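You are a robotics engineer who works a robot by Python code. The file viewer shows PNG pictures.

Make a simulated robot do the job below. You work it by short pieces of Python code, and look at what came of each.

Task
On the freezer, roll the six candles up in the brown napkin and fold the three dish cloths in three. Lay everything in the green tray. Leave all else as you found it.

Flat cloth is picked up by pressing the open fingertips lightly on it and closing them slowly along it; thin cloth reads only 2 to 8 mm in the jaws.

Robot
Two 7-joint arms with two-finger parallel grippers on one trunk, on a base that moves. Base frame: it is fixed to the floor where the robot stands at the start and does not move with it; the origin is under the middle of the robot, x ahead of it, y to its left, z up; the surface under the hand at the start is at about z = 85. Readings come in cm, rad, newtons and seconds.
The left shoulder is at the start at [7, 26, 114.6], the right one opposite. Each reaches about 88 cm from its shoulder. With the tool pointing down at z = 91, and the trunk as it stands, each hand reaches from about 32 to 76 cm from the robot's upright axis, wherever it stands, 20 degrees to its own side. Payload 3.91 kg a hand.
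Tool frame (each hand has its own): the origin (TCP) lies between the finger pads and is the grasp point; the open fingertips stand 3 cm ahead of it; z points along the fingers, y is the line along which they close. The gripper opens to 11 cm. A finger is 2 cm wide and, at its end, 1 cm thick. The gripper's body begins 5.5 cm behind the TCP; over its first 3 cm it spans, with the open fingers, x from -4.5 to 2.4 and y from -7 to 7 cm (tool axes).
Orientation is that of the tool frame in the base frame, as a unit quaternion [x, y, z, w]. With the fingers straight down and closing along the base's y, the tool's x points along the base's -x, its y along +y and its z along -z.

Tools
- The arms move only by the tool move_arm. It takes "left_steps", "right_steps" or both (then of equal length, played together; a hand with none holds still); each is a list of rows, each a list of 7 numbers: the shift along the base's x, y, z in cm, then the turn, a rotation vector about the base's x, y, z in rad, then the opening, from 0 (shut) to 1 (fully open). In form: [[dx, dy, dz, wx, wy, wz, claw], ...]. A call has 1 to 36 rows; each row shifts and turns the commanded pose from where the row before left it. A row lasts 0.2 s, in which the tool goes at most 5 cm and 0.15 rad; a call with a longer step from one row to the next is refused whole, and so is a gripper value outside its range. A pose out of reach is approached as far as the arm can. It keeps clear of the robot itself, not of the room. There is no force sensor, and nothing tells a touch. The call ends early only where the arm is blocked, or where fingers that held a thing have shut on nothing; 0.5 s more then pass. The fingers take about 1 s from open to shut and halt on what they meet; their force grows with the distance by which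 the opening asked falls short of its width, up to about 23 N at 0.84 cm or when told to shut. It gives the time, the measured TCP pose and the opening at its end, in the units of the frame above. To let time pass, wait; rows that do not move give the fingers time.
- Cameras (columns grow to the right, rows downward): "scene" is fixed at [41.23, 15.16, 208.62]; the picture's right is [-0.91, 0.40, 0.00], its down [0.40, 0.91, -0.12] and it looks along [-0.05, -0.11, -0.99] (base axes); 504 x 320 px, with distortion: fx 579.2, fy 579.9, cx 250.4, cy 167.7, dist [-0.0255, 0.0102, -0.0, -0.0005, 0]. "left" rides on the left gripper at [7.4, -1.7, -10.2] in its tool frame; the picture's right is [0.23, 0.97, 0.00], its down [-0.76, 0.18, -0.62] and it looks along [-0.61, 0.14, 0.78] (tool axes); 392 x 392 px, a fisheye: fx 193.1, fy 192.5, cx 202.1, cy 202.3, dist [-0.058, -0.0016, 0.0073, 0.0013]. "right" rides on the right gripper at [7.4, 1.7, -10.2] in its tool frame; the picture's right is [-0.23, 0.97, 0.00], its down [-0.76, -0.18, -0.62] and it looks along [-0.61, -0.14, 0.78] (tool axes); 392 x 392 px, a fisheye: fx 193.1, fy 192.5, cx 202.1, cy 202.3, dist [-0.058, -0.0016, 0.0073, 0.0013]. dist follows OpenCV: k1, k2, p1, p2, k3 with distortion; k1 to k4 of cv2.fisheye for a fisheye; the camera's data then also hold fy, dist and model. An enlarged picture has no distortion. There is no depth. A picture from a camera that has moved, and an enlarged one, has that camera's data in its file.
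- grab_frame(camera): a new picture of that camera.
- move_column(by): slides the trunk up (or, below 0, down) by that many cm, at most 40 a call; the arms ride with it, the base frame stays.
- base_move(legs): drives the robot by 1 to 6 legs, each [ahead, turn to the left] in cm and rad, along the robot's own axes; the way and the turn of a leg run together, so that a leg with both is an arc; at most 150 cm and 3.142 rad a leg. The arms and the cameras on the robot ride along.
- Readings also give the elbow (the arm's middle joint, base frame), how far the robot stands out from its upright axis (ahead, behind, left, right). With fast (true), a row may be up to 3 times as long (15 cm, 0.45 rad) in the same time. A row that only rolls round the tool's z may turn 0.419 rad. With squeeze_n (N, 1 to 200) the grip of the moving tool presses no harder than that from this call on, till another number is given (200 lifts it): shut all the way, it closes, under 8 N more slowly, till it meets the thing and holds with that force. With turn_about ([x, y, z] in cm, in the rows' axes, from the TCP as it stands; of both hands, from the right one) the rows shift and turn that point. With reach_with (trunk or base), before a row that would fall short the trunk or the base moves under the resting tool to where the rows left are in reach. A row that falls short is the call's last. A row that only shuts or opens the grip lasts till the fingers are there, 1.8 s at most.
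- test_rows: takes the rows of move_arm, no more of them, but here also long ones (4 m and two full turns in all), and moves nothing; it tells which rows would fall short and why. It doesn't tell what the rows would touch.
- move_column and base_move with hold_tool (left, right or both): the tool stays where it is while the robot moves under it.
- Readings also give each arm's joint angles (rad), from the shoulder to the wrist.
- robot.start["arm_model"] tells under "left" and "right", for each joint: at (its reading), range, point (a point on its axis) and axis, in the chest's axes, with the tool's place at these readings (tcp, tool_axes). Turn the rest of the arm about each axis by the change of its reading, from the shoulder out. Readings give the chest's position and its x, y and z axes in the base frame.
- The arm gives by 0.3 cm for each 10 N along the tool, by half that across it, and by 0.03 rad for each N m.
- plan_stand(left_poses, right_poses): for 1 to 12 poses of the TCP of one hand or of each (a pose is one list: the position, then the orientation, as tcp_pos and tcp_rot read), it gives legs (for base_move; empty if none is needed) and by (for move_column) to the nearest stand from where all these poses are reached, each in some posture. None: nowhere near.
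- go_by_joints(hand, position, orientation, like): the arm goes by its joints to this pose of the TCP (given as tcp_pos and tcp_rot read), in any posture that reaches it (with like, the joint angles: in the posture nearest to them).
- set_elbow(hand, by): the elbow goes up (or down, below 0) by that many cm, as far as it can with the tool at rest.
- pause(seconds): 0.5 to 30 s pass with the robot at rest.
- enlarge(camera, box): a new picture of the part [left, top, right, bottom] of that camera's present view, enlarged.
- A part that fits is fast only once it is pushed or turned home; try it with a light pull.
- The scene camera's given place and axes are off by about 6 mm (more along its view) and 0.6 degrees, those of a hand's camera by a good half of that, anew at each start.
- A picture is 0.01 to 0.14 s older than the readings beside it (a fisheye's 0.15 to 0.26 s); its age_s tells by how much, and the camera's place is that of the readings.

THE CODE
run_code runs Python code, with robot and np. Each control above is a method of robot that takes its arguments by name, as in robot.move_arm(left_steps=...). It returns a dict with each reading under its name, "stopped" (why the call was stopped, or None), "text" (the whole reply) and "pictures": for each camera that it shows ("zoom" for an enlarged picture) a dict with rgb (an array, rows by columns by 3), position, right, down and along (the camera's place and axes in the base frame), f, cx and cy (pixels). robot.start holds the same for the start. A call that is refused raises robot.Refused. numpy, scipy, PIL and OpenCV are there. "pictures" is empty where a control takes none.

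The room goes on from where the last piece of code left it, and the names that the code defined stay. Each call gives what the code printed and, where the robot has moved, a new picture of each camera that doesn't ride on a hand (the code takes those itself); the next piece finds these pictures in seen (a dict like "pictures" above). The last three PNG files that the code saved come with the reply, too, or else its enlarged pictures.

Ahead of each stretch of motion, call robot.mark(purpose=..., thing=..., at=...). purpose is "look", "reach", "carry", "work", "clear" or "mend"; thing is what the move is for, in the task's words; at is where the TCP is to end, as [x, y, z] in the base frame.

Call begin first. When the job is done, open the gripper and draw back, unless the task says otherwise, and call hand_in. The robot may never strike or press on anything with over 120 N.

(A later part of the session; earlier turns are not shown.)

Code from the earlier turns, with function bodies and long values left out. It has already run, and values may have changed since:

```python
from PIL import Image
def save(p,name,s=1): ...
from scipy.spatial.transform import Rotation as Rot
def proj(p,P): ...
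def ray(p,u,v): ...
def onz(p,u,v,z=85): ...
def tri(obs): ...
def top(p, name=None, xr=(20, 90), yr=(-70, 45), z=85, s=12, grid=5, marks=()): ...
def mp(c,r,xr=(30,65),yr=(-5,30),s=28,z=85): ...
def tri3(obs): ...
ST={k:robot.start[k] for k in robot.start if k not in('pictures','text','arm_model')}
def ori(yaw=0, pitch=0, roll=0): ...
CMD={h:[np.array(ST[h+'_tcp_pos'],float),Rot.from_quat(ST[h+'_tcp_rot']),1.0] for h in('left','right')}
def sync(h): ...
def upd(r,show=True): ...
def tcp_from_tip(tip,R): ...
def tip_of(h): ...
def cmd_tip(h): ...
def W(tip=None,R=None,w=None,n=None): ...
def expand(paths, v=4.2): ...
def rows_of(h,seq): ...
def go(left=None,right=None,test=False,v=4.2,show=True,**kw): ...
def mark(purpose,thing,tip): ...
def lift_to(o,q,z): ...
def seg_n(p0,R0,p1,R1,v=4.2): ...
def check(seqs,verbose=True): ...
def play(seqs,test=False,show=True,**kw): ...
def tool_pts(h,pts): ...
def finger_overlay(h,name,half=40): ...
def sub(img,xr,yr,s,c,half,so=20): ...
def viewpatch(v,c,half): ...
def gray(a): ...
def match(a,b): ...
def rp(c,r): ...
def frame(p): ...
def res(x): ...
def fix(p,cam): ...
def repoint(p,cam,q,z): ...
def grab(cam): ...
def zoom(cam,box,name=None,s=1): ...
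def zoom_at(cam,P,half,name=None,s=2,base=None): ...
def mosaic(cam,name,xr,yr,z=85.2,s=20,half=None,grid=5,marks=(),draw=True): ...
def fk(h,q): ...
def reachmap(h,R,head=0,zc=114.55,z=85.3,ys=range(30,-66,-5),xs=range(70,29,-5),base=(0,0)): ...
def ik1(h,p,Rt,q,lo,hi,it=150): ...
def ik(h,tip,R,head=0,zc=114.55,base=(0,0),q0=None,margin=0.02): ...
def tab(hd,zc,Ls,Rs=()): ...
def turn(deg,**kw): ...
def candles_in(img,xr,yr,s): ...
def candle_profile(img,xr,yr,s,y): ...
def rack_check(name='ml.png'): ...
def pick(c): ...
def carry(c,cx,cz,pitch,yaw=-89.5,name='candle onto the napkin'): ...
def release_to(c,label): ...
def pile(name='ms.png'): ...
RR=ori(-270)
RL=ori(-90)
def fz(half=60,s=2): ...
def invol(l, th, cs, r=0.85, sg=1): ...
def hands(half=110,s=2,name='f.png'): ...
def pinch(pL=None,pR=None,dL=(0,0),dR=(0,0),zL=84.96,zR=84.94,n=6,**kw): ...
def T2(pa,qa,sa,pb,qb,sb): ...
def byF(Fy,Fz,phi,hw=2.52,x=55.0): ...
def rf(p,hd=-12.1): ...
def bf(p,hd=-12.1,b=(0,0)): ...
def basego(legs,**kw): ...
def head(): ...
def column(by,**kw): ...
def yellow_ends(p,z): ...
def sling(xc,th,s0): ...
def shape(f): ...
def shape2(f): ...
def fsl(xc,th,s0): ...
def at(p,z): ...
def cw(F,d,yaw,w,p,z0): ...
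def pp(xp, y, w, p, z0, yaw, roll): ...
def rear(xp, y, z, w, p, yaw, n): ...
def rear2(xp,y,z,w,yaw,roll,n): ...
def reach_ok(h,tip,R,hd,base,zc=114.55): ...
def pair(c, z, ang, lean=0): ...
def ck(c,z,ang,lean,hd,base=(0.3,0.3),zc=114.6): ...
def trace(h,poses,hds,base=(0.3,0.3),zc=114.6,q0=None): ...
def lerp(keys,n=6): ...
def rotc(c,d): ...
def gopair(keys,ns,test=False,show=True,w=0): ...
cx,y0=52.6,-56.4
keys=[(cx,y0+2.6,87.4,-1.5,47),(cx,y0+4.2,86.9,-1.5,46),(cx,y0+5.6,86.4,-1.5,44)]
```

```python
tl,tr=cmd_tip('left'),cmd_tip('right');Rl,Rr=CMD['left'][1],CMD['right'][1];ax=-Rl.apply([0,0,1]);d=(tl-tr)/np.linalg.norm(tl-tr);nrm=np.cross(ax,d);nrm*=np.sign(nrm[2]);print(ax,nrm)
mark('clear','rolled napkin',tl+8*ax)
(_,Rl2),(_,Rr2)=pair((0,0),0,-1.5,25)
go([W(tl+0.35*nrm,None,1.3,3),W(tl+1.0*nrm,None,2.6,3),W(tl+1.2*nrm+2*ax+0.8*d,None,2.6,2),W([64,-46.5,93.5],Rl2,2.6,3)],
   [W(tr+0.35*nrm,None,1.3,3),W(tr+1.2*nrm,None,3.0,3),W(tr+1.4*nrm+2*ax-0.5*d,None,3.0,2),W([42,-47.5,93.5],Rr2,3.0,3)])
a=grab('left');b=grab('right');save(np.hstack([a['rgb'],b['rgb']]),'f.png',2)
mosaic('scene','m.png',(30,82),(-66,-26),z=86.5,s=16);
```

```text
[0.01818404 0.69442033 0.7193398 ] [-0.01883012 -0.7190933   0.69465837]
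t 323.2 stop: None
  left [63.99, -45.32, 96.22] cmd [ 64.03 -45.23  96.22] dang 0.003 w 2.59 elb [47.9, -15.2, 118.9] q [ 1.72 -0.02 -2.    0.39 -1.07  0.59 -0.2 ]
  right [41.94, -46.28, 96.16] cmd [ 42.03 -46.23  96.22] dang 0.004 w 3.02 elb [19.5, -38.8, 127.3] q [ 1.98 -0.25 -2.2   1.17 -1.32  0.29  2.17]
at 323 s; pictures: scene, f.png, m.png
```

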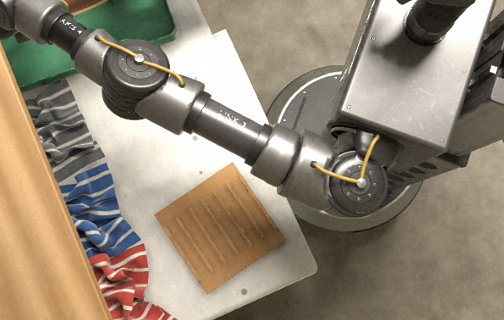

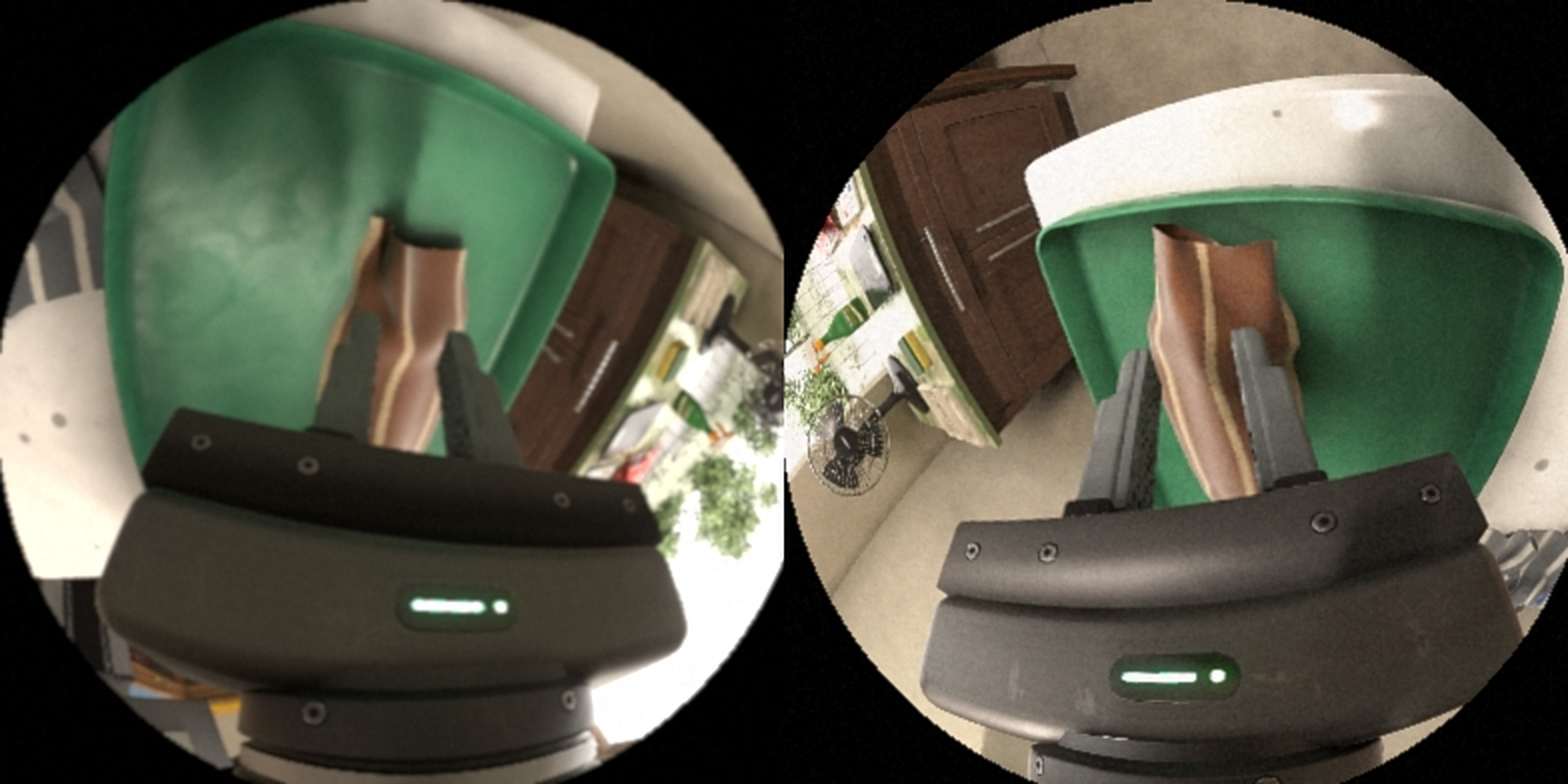

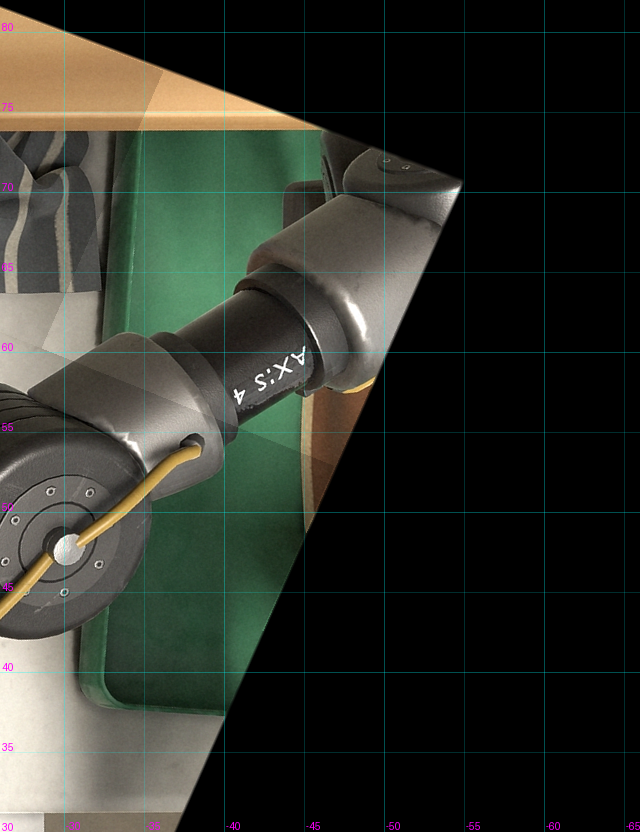

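```python
mosaic('left','a.png',(36,72),(-62,-40),z=86.6,s=24,grid=1,half=60);mosaic('right','b.png',(36,72),(-62,-40),z=86.6,s=24,grid=1,half=60)
Image.fromarray(np.hstack([np.array(Image.open('a.png')),np.array(Image.open('b.png'))])).save('ab.png')
a=zoom_at('left',[60,-50.5,86.5],62);b=zoom_at('right',[46,-50.5,86.5],70);save(np.hstack([a['rgb'],b['rgb']]),'f.png',2)
zoom_at('scene',[53,-45,86],42,'s.png',2);
```

```text
at 323 s; pictures: ab.png, f.png, s.png
```

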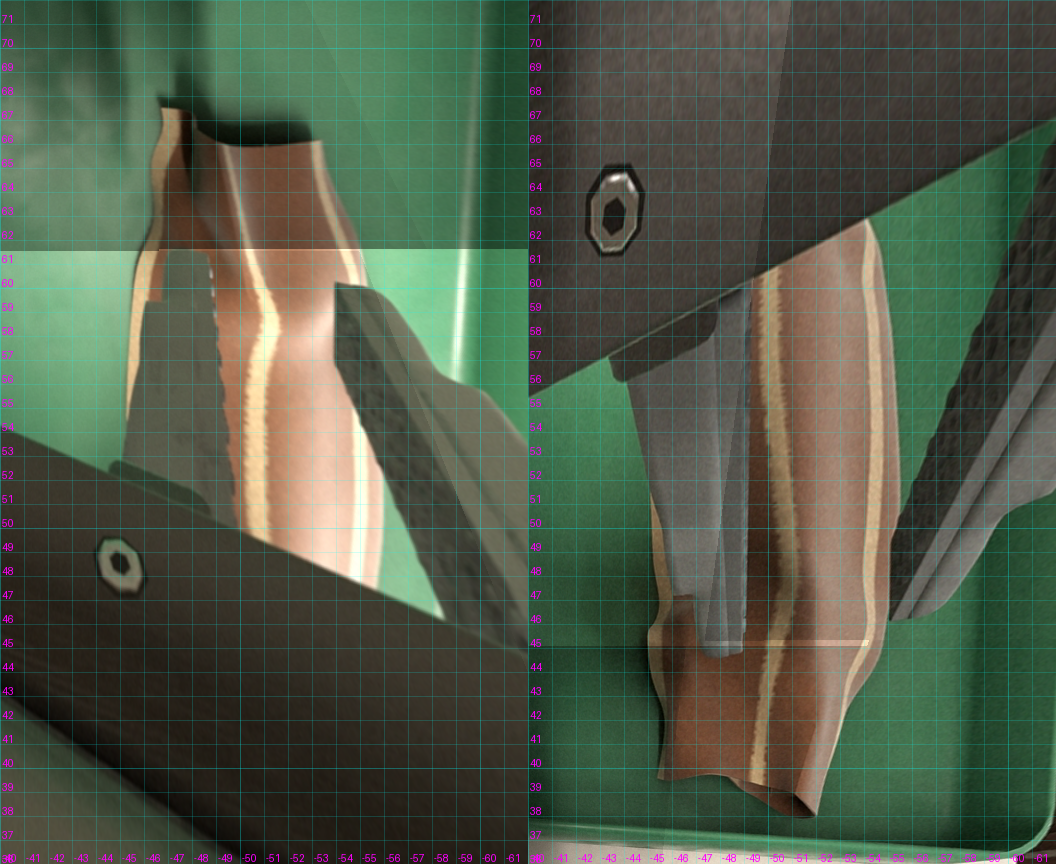

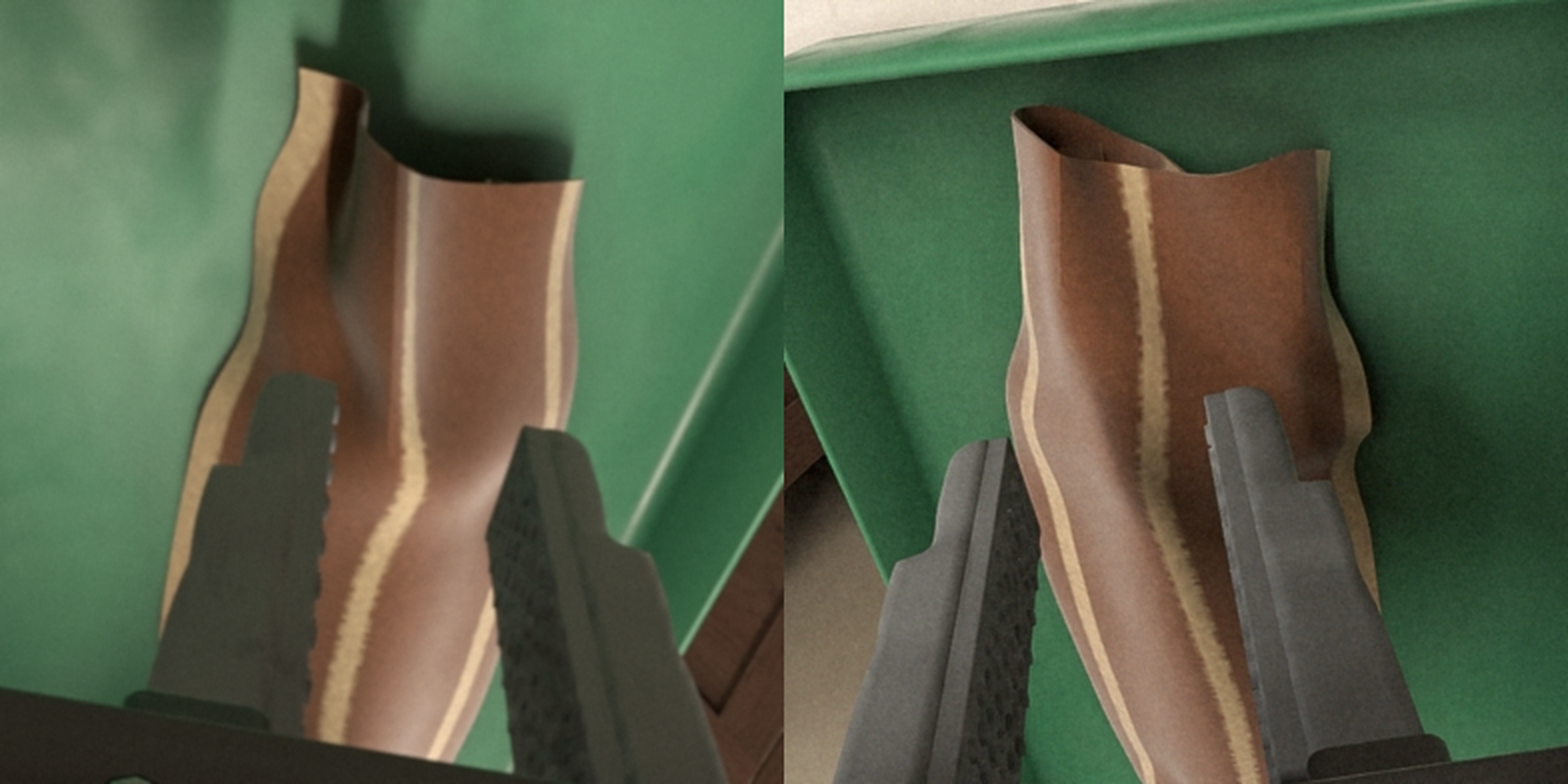

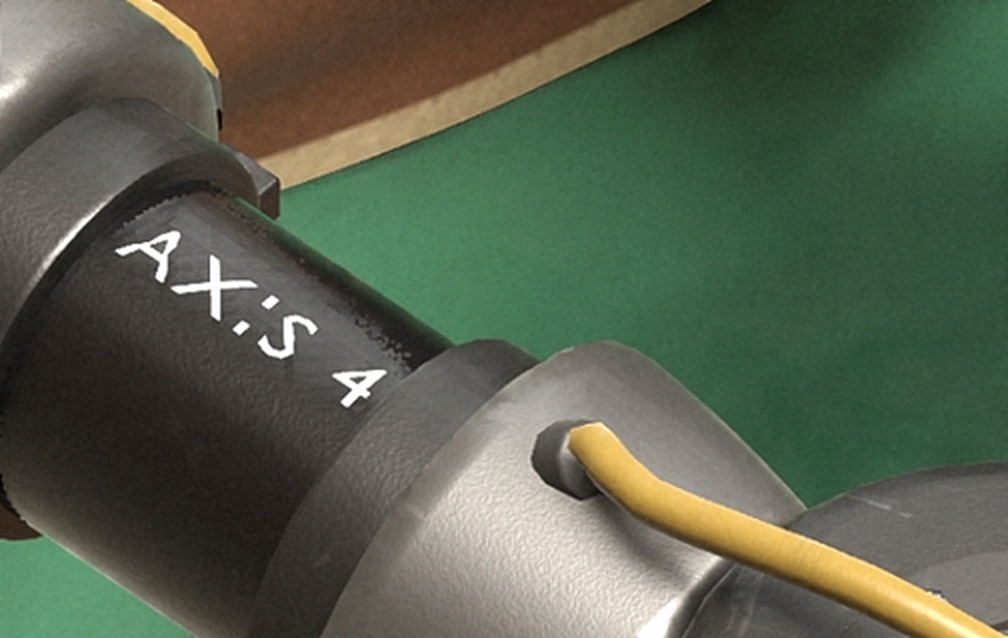

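```python
qLn=[1.88,0.06,-2.12,1.3,-1.08,0.4,1.3];qRn=[1.86,0.14,-2.15,1.3,-1.1,0.4,1.0]
def rk(h,tip,R,hd,base,zc=114.6):
    best=9e9
    for q0 in ((qLn,[1.7,0.0,-2.0,0.6,-1.0,0.5,0.0]) if h=='left' else (qRn,[1.9,-0.2,-2.2,1.2,-1.3,0.3,2.1])):
        e,q=ik(h,np.array(tip,float),R,hd,zc,base,q0=q0);best=min(best,e)
        if best<0.05: break
    return round(float(best),1)
for by in (0,-10,-16,-22):
    base=(0.3,by);print('base y',by)
    for hd in (-25,-32,-39,-46,-53):
        print('  tray hd',hd,[ (rk('left',[69.5,y-.7,86],ori(-183,0,-ln),hd,base),rk('right',[41.7,y+.7,86],ori(-363,0,-ln),hd,base)) for y,ln in((-37.5,0),(-41,0),(-37.5,10))])
    for nm,a,b in (('grey',(65.5,-15.6),(66.7,-30)),('blue',(65.3,3.5),(65.6,-10)),('red',(64,23),(65,9))):
        mid=np.degrees(np.arctan2((a[1]+b[1])/2-by,65))
        print('  ',nm,round(mid),[(rk('left',[a[0],a[1],85.1],ori(-90,-ln),mid,base),rk('right',[b[0],b[1],85.1],ori(-270,-ln),mid,base)) for ln in (0,6,12)])
```

```text
base y 0
  tray hd -25 [(10.5, 0.0), (12.6, 0.0), (7.4, 0.0)]
  tray hd -32 [(8.1, 0.0), (10.1, 0.0), (4.9, 0.0)]
  tray hd -39 [(5.6, 0.0), (7.6, 0.0), (2.4, 0.0)]
  tray hd -46 [(3.3, 0.0), (5.2, 0.0), (0.0, 0.0)]
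  tray hd -53 [(1.0, 0.3), (2.9, 0.2), (0.0, 1.2)]
   grey -19 [(0.0, 3.1), (0.0, 0.8), (0.0, 0.0)]
   blue -3 [(0.0, 0.0), (0.0, 0.0), (0.0, 0.0)]
   red 14 [(0.0, 0.0), (0.0, 0.0), (0.0, 0.0)]
base y -10
  tray hd -25 [(5.1, 0.0), (6.9, 0.0), (2.0, 0.0)]
  tray hd -32 [(2.7, 0.0), (4.5, 0.0), (0.0, 0.0)]
  tray hd -39 [(0.4, 0.0), (2.1, 0.0), (0.0, 0.0)]
  tray hd -46 [(0.0, 0.0), (0.0, 0.0), (0.0, 0.8)]
  tray hd -53 [(0.0, 2.3), (0.0, 1.3), (0.0, 4.4)]
   grey -11 [(0.0, 0.4), (0.0, 0.0), (0.0, 0.0)]
   blue 6 [(0.0, 0.0), (0.0, 0.0), (0.0, 0.0)]
   red 22 [(2.1, 0.0), (0.0, 0.0), (0.0, 0.0)]
base y -16
  tray hd -25 [(2.2, 0.0), (3.8, 0.0), (0.0, 0.0)]
  tray hd -32 [(0.0, 0.0), (1.5, 0.0), (0.0, 0.0)]
  tray hd -39 [(0.0, 0.0), (0.0, 0.0), (0.0, 0.0)]
  tray hd -46 [(0.0, 0.8), (0.0, 0.0), (0.0, 3.6)]
  tray hd -53 [(0.0, 4.6), (0.0, 3.2), (0.0, 7.2)]
   grey -6 [(0.0, 0.0), (0.0, 0.0), (0.0, 0.0)]
   blue 11 [(0.0, 0.0), (0.0, 0.0), (0.0, 0.0)]
   red 26 [(4.2, 0.6), (2.0, 0.0), (0.0, 0.0)]
base y -22
  tray hd -25 [(0.0, 0.0), (1.0, 0.0), (0.0, 0.5)]
  tray hd -32 [(0.0, 0.0), (0.0, 0.0), (0.0, 0.0)]
  tray hd -39 [(0.0, 0.1), (0.0, 0.0), (0.0, 3.4)]
  tray hd -46 [(0.0, 3.8), (0.0, 2.0), (0.0, 6.9)]
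  tray hd -53 [(0.0, 7.5), (0.0, 5.7), (0.0, 10.4)]
   grey -1 [(0.0, 0.0), (0.0, 0.0), (0.0, 0.0)]
   blue 16 [(0.8, 0.0), (0.0, 0.0), (0.0, 0.0)]
   red 30 [(6.7, 2.4), (4.4, 1.2), (2.2, 0.1)]
at 323 s; pictures: none, as the robot has not moved
```

```python
def ends(c,z,ang,sep,lnL,lnR):
    d=np.array([np.cos(np.radians(ang)),np.sin(np.radians(ang)),0]);C=np.array([c[0],c[1],z])
    return (C+d*sep/2,Rot.from_rotvec(-np.radians(lnL)*d)*ori(ang-180)),(C-d*sep/2,Rot.from_rotvec(-np.radians(lnR)*d)*ori(ang-360))
for by,hds in ((0,(-47,-50,-53)),(-10,(-38,-41,-44)),(-15,(-34,-37,-40))):
  for hd in hds:
   for lnR in (0,25):
    keys=[(54.5,-40,118,-3,27.5,50,lnR),(54.5,-46,116,-3,27.5,50,lnR),(54.5,-46,113,-3,27.5,50,lnR),(54.5,-34,103,-3,27.5,35,lnR*.6),(54.5,-48,93,-3,27.5,25,lnR*.4),(54.5,-39.5,86,-3,27.5,0,0),(54.5,-37.3,86,-3,27.5,0,0)]
    P=[np.array(keys[0])]*2+lerp(keys,4);ps=[ends(p[:2],*p[2:]) for p in P]
    eL,qL=trace('left',[p[0] for p in ps],[hd]*len(P),base=(0.3,by),q0=ST['left_joint angles']);eR,qR=trace('right',[p[1] for p in ps],[hd]*len(P),base=(0.3,by),q0=ST['right_joint angles'])
    print(by,hd,lnR,eL[2:].reshape(6,4).max(1).round(1),eR[2:].reshape(6,4).max(1).round(1))
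```

```text
0 -47 0 [0.  0.  0.  0.5 3.4 3.1] [1.4 1.1 0.  0.  0.  0. ]
0 -47 25 [0.  0.  0.  0.5 3.4 3.1] [2.4 1.3 0.4 0.  0.  0. ]
0 -50 0 [0.  0.  0.  0.  2.5 2.1] [1.9 1.6 0.  0.  0.  0. ]
0 -50 25 [0.  0.  0.  0.  2.5 2.1] [3.5 2.6 1.7 0.2 0.  0. ]
0 -53 0 [0.  0.  0.  0.  1.5 1.2] [2.4 2.2 0.8 0.2 0.  0. ]
0 -53 25 [0.  0.  0.  0.  1.5 1.2] [4.7 3.8 3.  1.7 0.  0. ]
-10 -38 0 [0.  0.  0.  0.  1.  0.7] [0. 0. 0. 0. 0. 0.]
-10 -38 25 [0.  0.  0.  0.  1.  0.7] [1. 0. 0. 0. 0. 0.]
-10 -41 0 [0. 0. 0. 0. 0. 0.] [0. 0. 0. 0. 0. 0.]
-10 -41 25 [0. 0. 0. 0. 0. 0.] [2.1 0.5 0.6 0.  0.  0. ]
-10 -44 0 [0. 0. 0. 0. 0. 0.] [0. 0. 0. 0. 0. 0.]
-10 -44 25 [0. 0. 0. 0. 0. 0.] [3.2 1.6 2.  0.2 0.  0. ]
-15 -34 0 [0. 0. 0. 0. 0. 0.] [0. 0. 0. 0. 0. 0.]
-15 -34 25 [0. 0. 0. 0. 0. 0.] [1.1 0.  0.  0.  0.  0. ]
-15 -37 0 [0. 0. 0. 0. 0. 0.] [0. 0. 0. 0. 0. 0.]
-15 -37 25 [0. 0. 0. 0. 0. 0.] [2.2 0.3 1.1 0.  0.  0. ]
-15 -40 0 [0. 0. 0. 0. 0. 0.] [0. 0. 0. 0. 0. 0.]
-15 -40 25 [0. 0. 0. 0. 0. 0.] [3.2 1.4 2.5 0.4 0.  0. ]
at 323 s; pictures: none, as the robot has not moved
```

```python
def pre(tip,R,bt,ht):
    # where a pose meant for base position bt, heading ht lies while the base stands as now
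    b=np.array(list(ST['chest position'][:2])+[0.]);Rz=Rot.from_euler('z',head()-ht,degrees=True)
    return b+Rz.apply(np.array(tip,float)-[bt[0],bt[1],0]),Rz*R
bt,ht=(0.35,-11.0),-11
mark('reach','grey dish cloth',[65,-16,85])
tl,Rl=pre([61.5,-15.0,95],RL,bt,ht);tr,Rr=pre([62.5,-30.0,95],RR,bt,ht)
go([W(tl,Rl,4.5)],[W(tr,Rr,4.5)],show=False)
a=grab('left');b=grab('right');save(np.hstack([a['rgb'],b['rgb']]),'f.png',2)
r=basego([[0,-90-head()],[10.9,0],[0,79]])
print(tip_of('left'),tip_of('right'))
mosaic('scene','m.png',(30,82),(-56,30),z=85.2,s=12);
a=grab('left');b=grab('right');save(np.hstack([a['rgb'],b['rgb']]),'f2.png',2)
```

```text
base [0.43, -0.23, -1.199] stopped in leg 1: the robot was blocked (the scanner: something stands in the base's way); the commanded pose is now the measured one [0.31, -0.16, 114.48] -68.84
[ 29.47152907 -54.11667684  95.06002399] [ 17.33742423 -62.85411124  95.000012  ]
at 332 s; pictures: scene, f.png, m.png, f2.png
```

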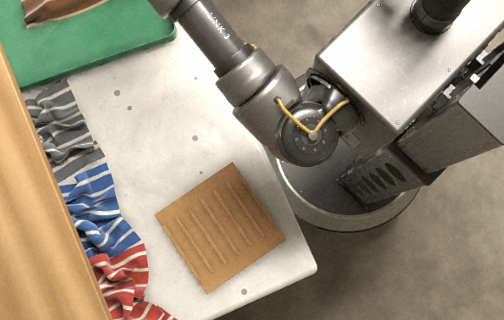

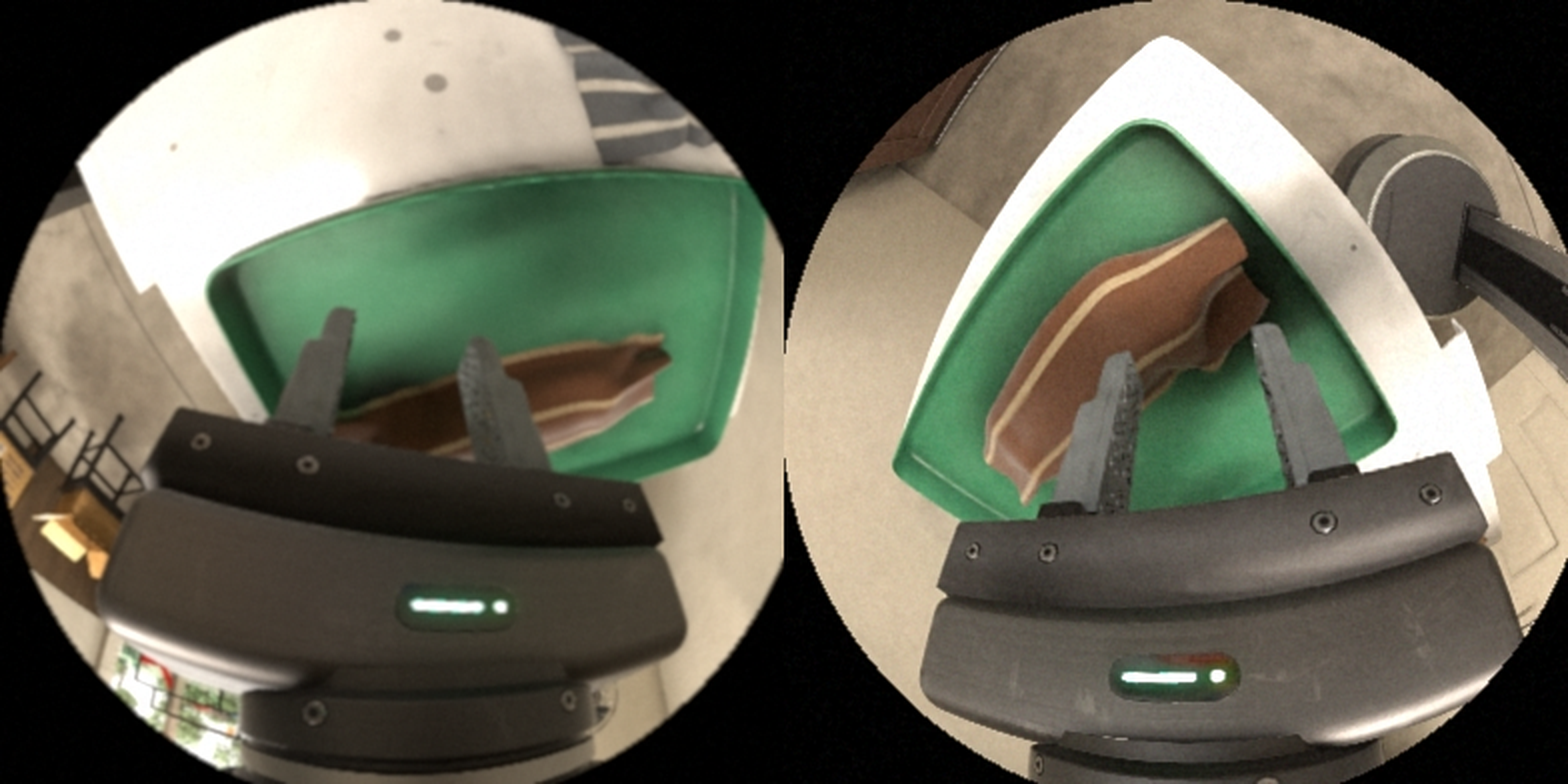

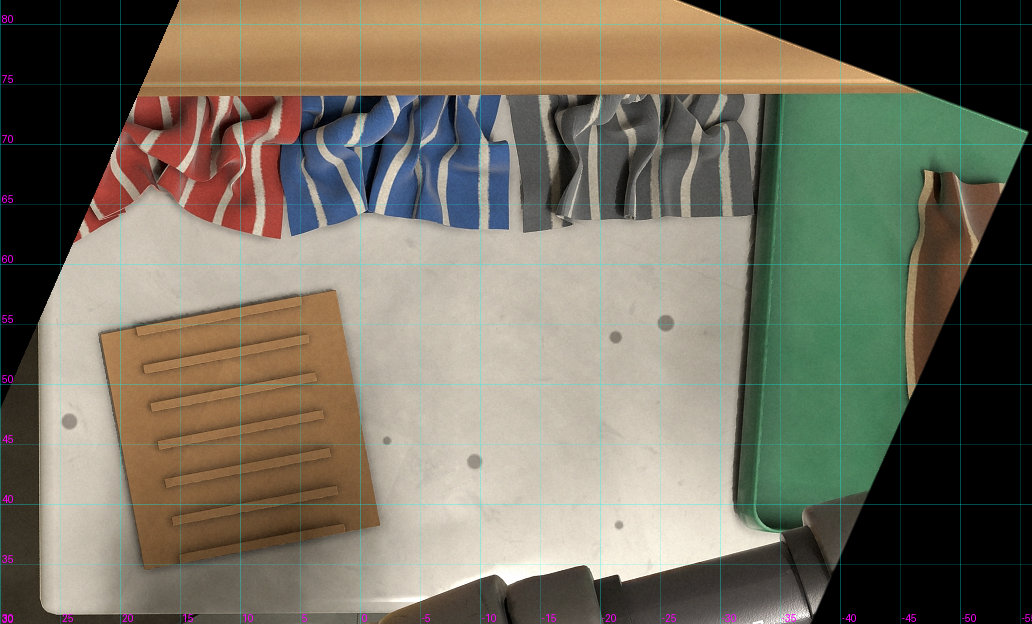

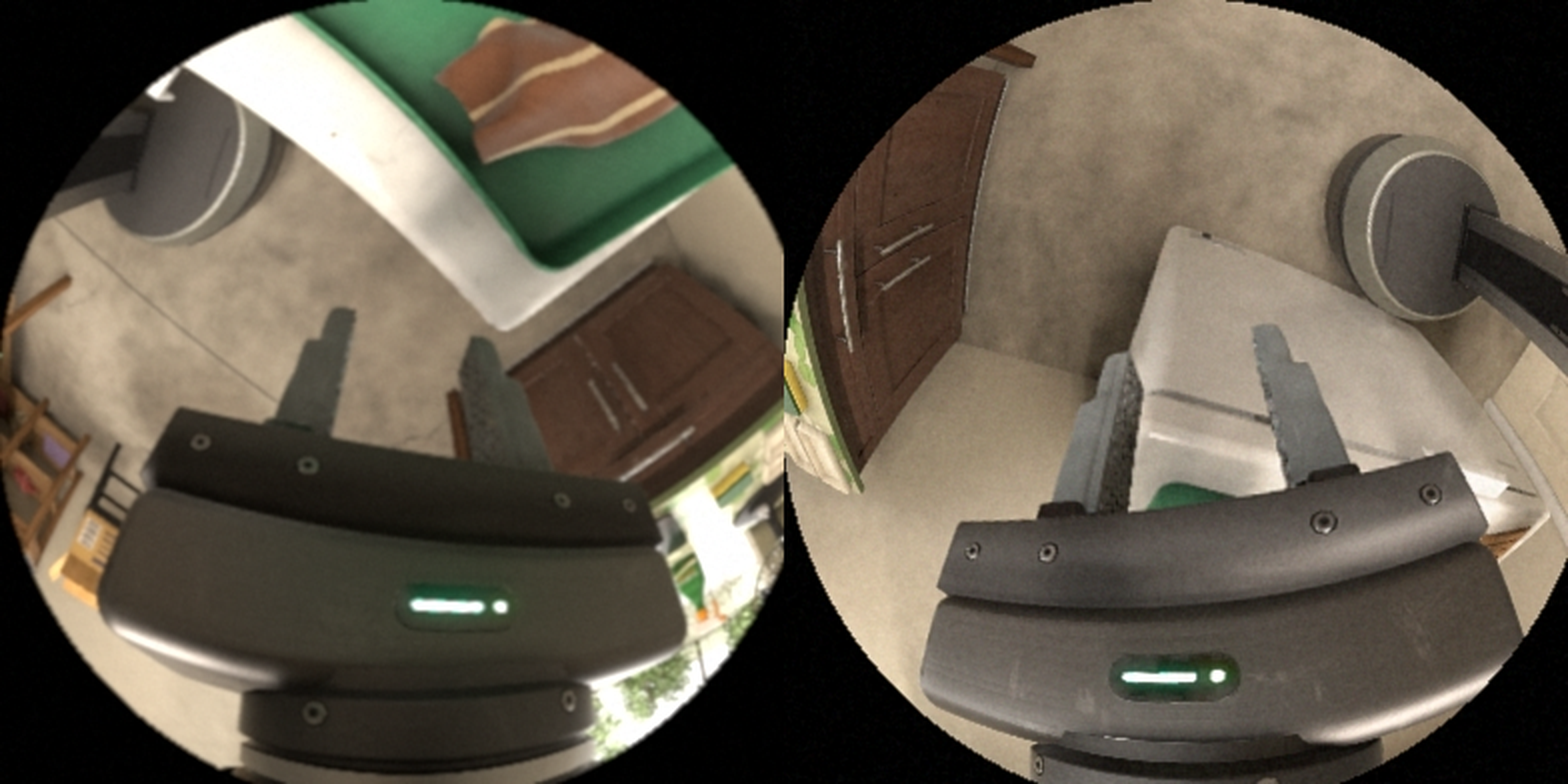

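```python
print(r['text'][:900])
top(b,'t1.png',(-40,60),(-120,30),0,7);top(a,'t2.png',(-40,60),(-120,30),0,7)
zoom_at('right',[28,-10,20],60,'z.png',2);
```

```text
time: 332.2
left_tcp_pos: [29.46, -54.12, 98.06]
left_tcp_rot: [0.961, 0.277, 0.002, 0.0]
left_grip_width: 4.61
left_joint angles: [1.89, 0.03, -1.881, 1.11, -1.45, 0.415, 1.25]
left_elbow: [38.5, -31.8, 125.5]
right_tcp_pos: [17.33, -62.85, 98.0]
right_tcp_rot: [-0.276, 0.961, -0.001, 0.001]
right_grip_width: 4.61
right_joint angles: [1.981, -0.129, -2.314, 0.948, -1.124, 0.782, 0.913]
right_elbow: [-2.1, -46.1, 127.4]
trunk travel left (down, up): [-65.5, 28.5]
robot x, y, heading: [0.43, -0.23, -1.199]
stands out: [71.0, 28.0, 33.0, 32.0]
chest position: [0.31, -0.16, 114.48]
chest axes: [[0.361, -0.9326, -0.0002], [0.9326, 0.361, 0.0], [0.0001, -0.0002, 1.0]]
stopped in leg 1: the robot was blocked (the scanner: something stands in the base's way); the commanded pose is now the measured one
at 332 s; pictures: t1.png, t2.png, z.png
```

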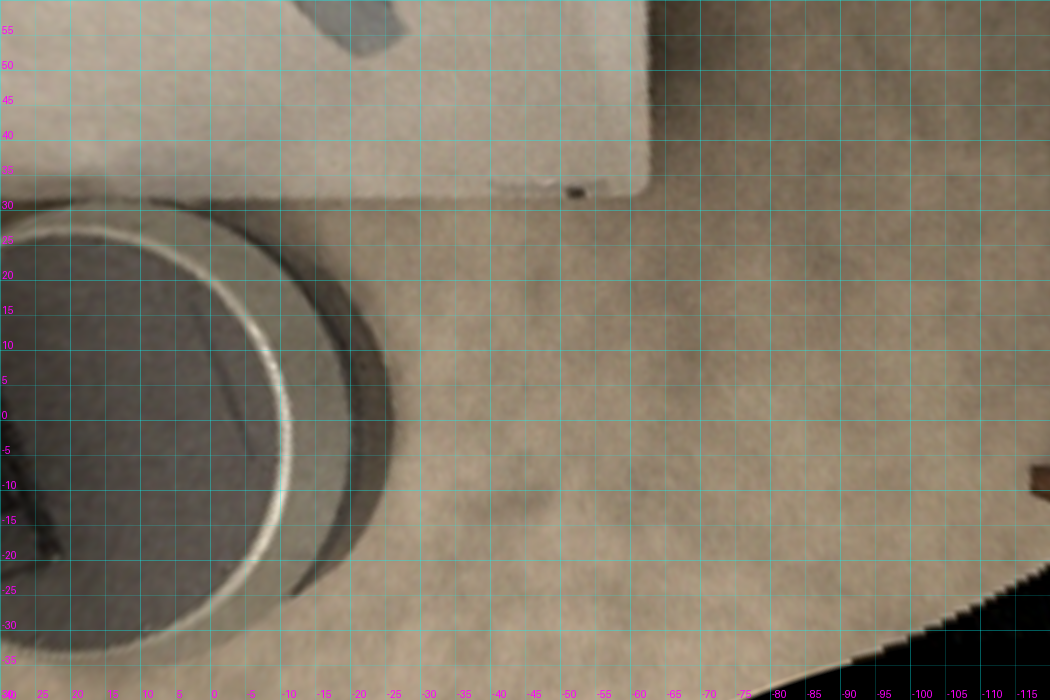

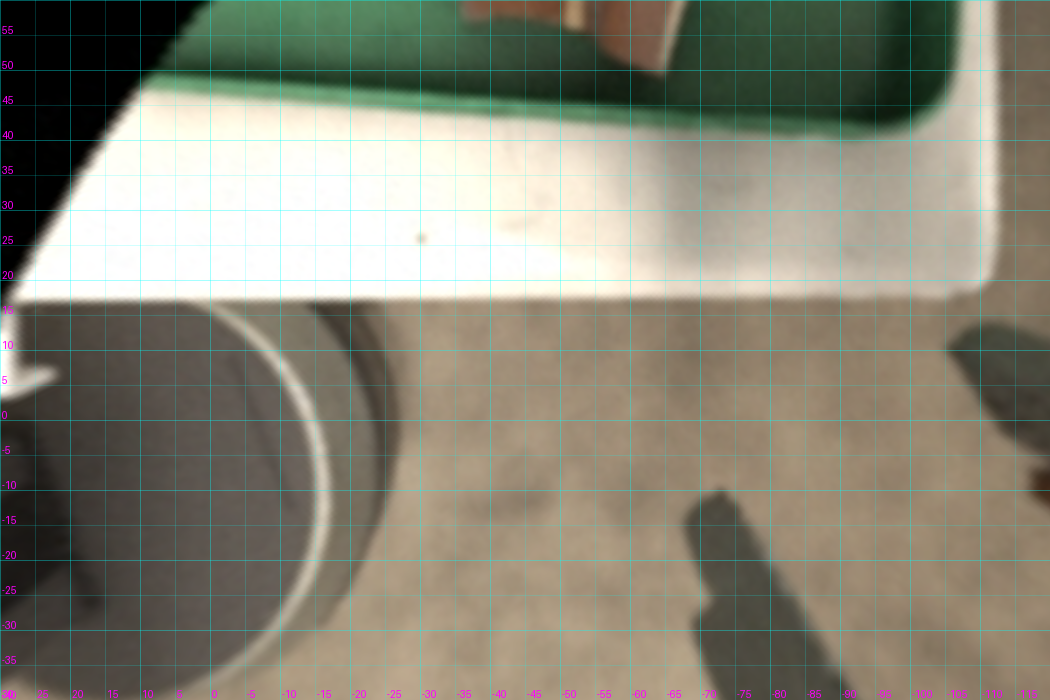

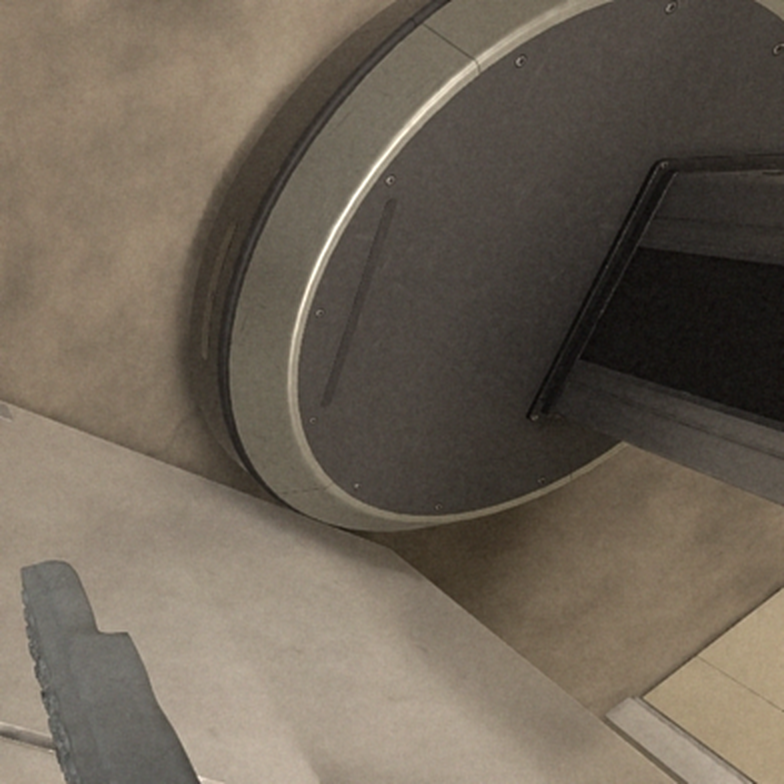

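```python
mark('reach','red dish cloth',[64,22,85])
r=basego([[0,14-head()]])
print(tip_of('left'),tip_of('right'))
a=grab('left');b=grab('right');save(np.hstack([a['rgb'],b['rgb']]),'f.png',2)
mosaic('left','a.png',(55,84),(0,32),z=85.3,s=24,grid=1,half=60);mosaic('right','b.png',(55,84),(0,32),z=85.3,s=24,grid=1,half=60)
Image.fromarray(np.hstack([np.array(Image.open('a.png')),np.array(Image.open('b.png'))])).save('ab.png');save(np.hstack([a['rgb'],b['rgb']]),'f.png',2)
```

```text
base [0.6, -0.23, 0.242] None [0.34, -0.19, 114.48] 13.89
[57.56138736 21.88335104 95.08003003] [64.6832277   8.74505752 94.990006  ]
at 336 s; pictures: scene, b.png, ab.png, f.png
```

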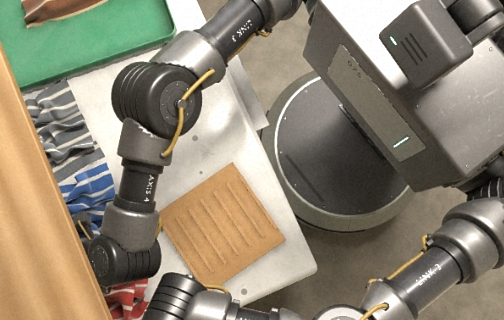

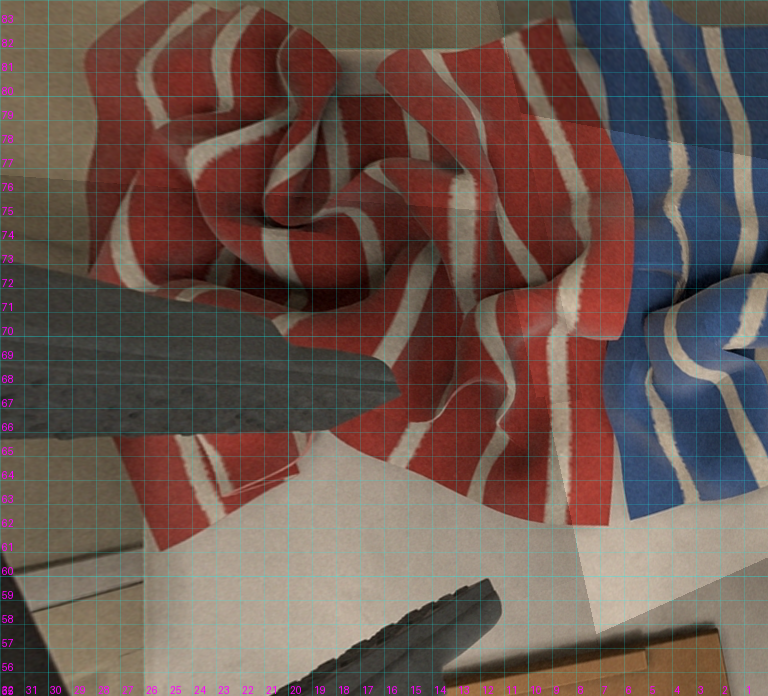

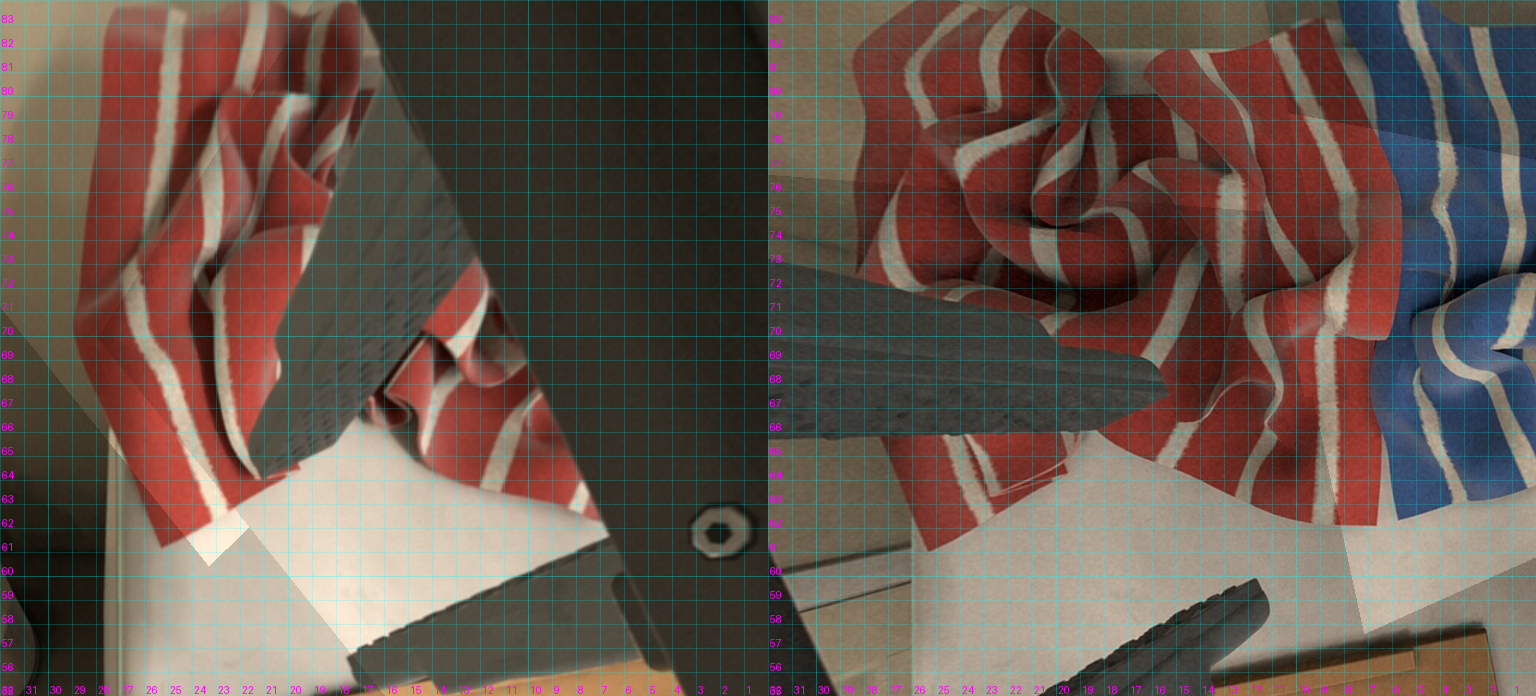

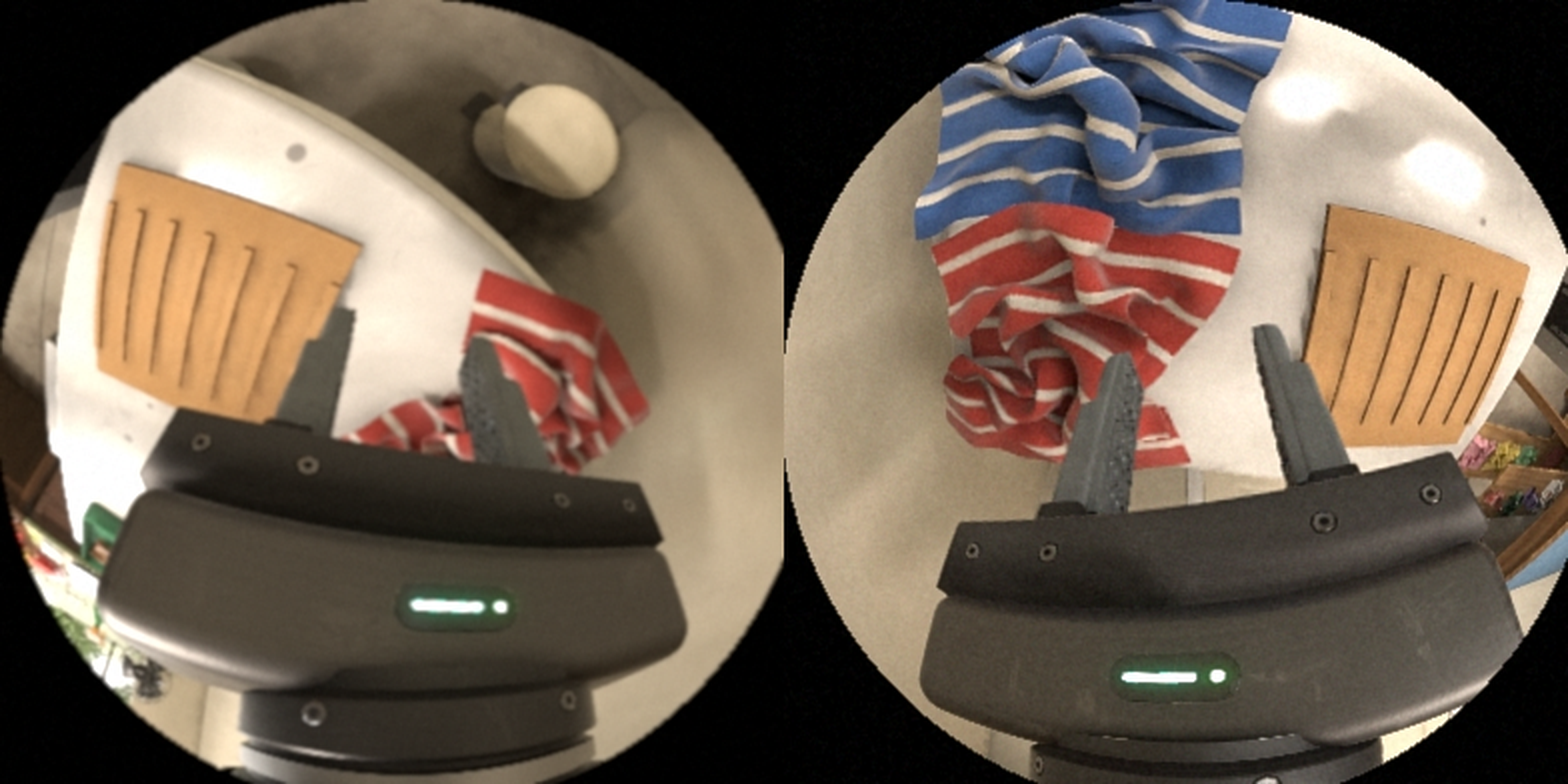

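```python
pL=[64.95,24.45];pR=[65.1,8.65];YL,YR=ori(-68),ori(-270)
mark('reach','red dish cloth',[pL[0],pL[1],85.1])
go([W([64.0,24.2,89.5],YL,4.5,2),W([pL[0],pL[1],86.5],YL,4.5,2)],[W([64.8,8.7,89.5],YR,4.5,2),W([pR[0],pR[1],86.5],YR,4.5,2)])
print(tip_of('left'),tip_of('right'))
mosaic('left','a.png',(58,72),(18,30),z=85.25,s=45,grid=1);mosaic('right','b.png',(58,72),(2,14),z=85.25,s=45,grid=1)
Image.fromarray(np.hstack([np.array(Image.open('a.png')),np.array(Image.open('b.png'))])).save('ab.png');hands(80);
```

```text
t 338.7 stop: None
  left [64.9, 24.4, 89.51] cmd [64.95 24.45 89.5 ] dang 0.004 w 4.61 elb [38.6, 25.7, 118.9] q [ 1.76 -0.22 -2.54  0.63 -0.99  0.9   1.18]
  right [65.07, 8.61, 89.49] cmd [65.1   8.65 89.5 ] dang 0.000 w 4.61 elb [47.5, -8.4, 120.8] q [ 1.79 -0.11 -2.22  0.87 -1.17  0.59  1.28]
[64.89502132 24.40334711 86.510006  ] [65.07  8.61 86.49]
at 339 s; pictures: scene, b.png, ab.png, f.png
```

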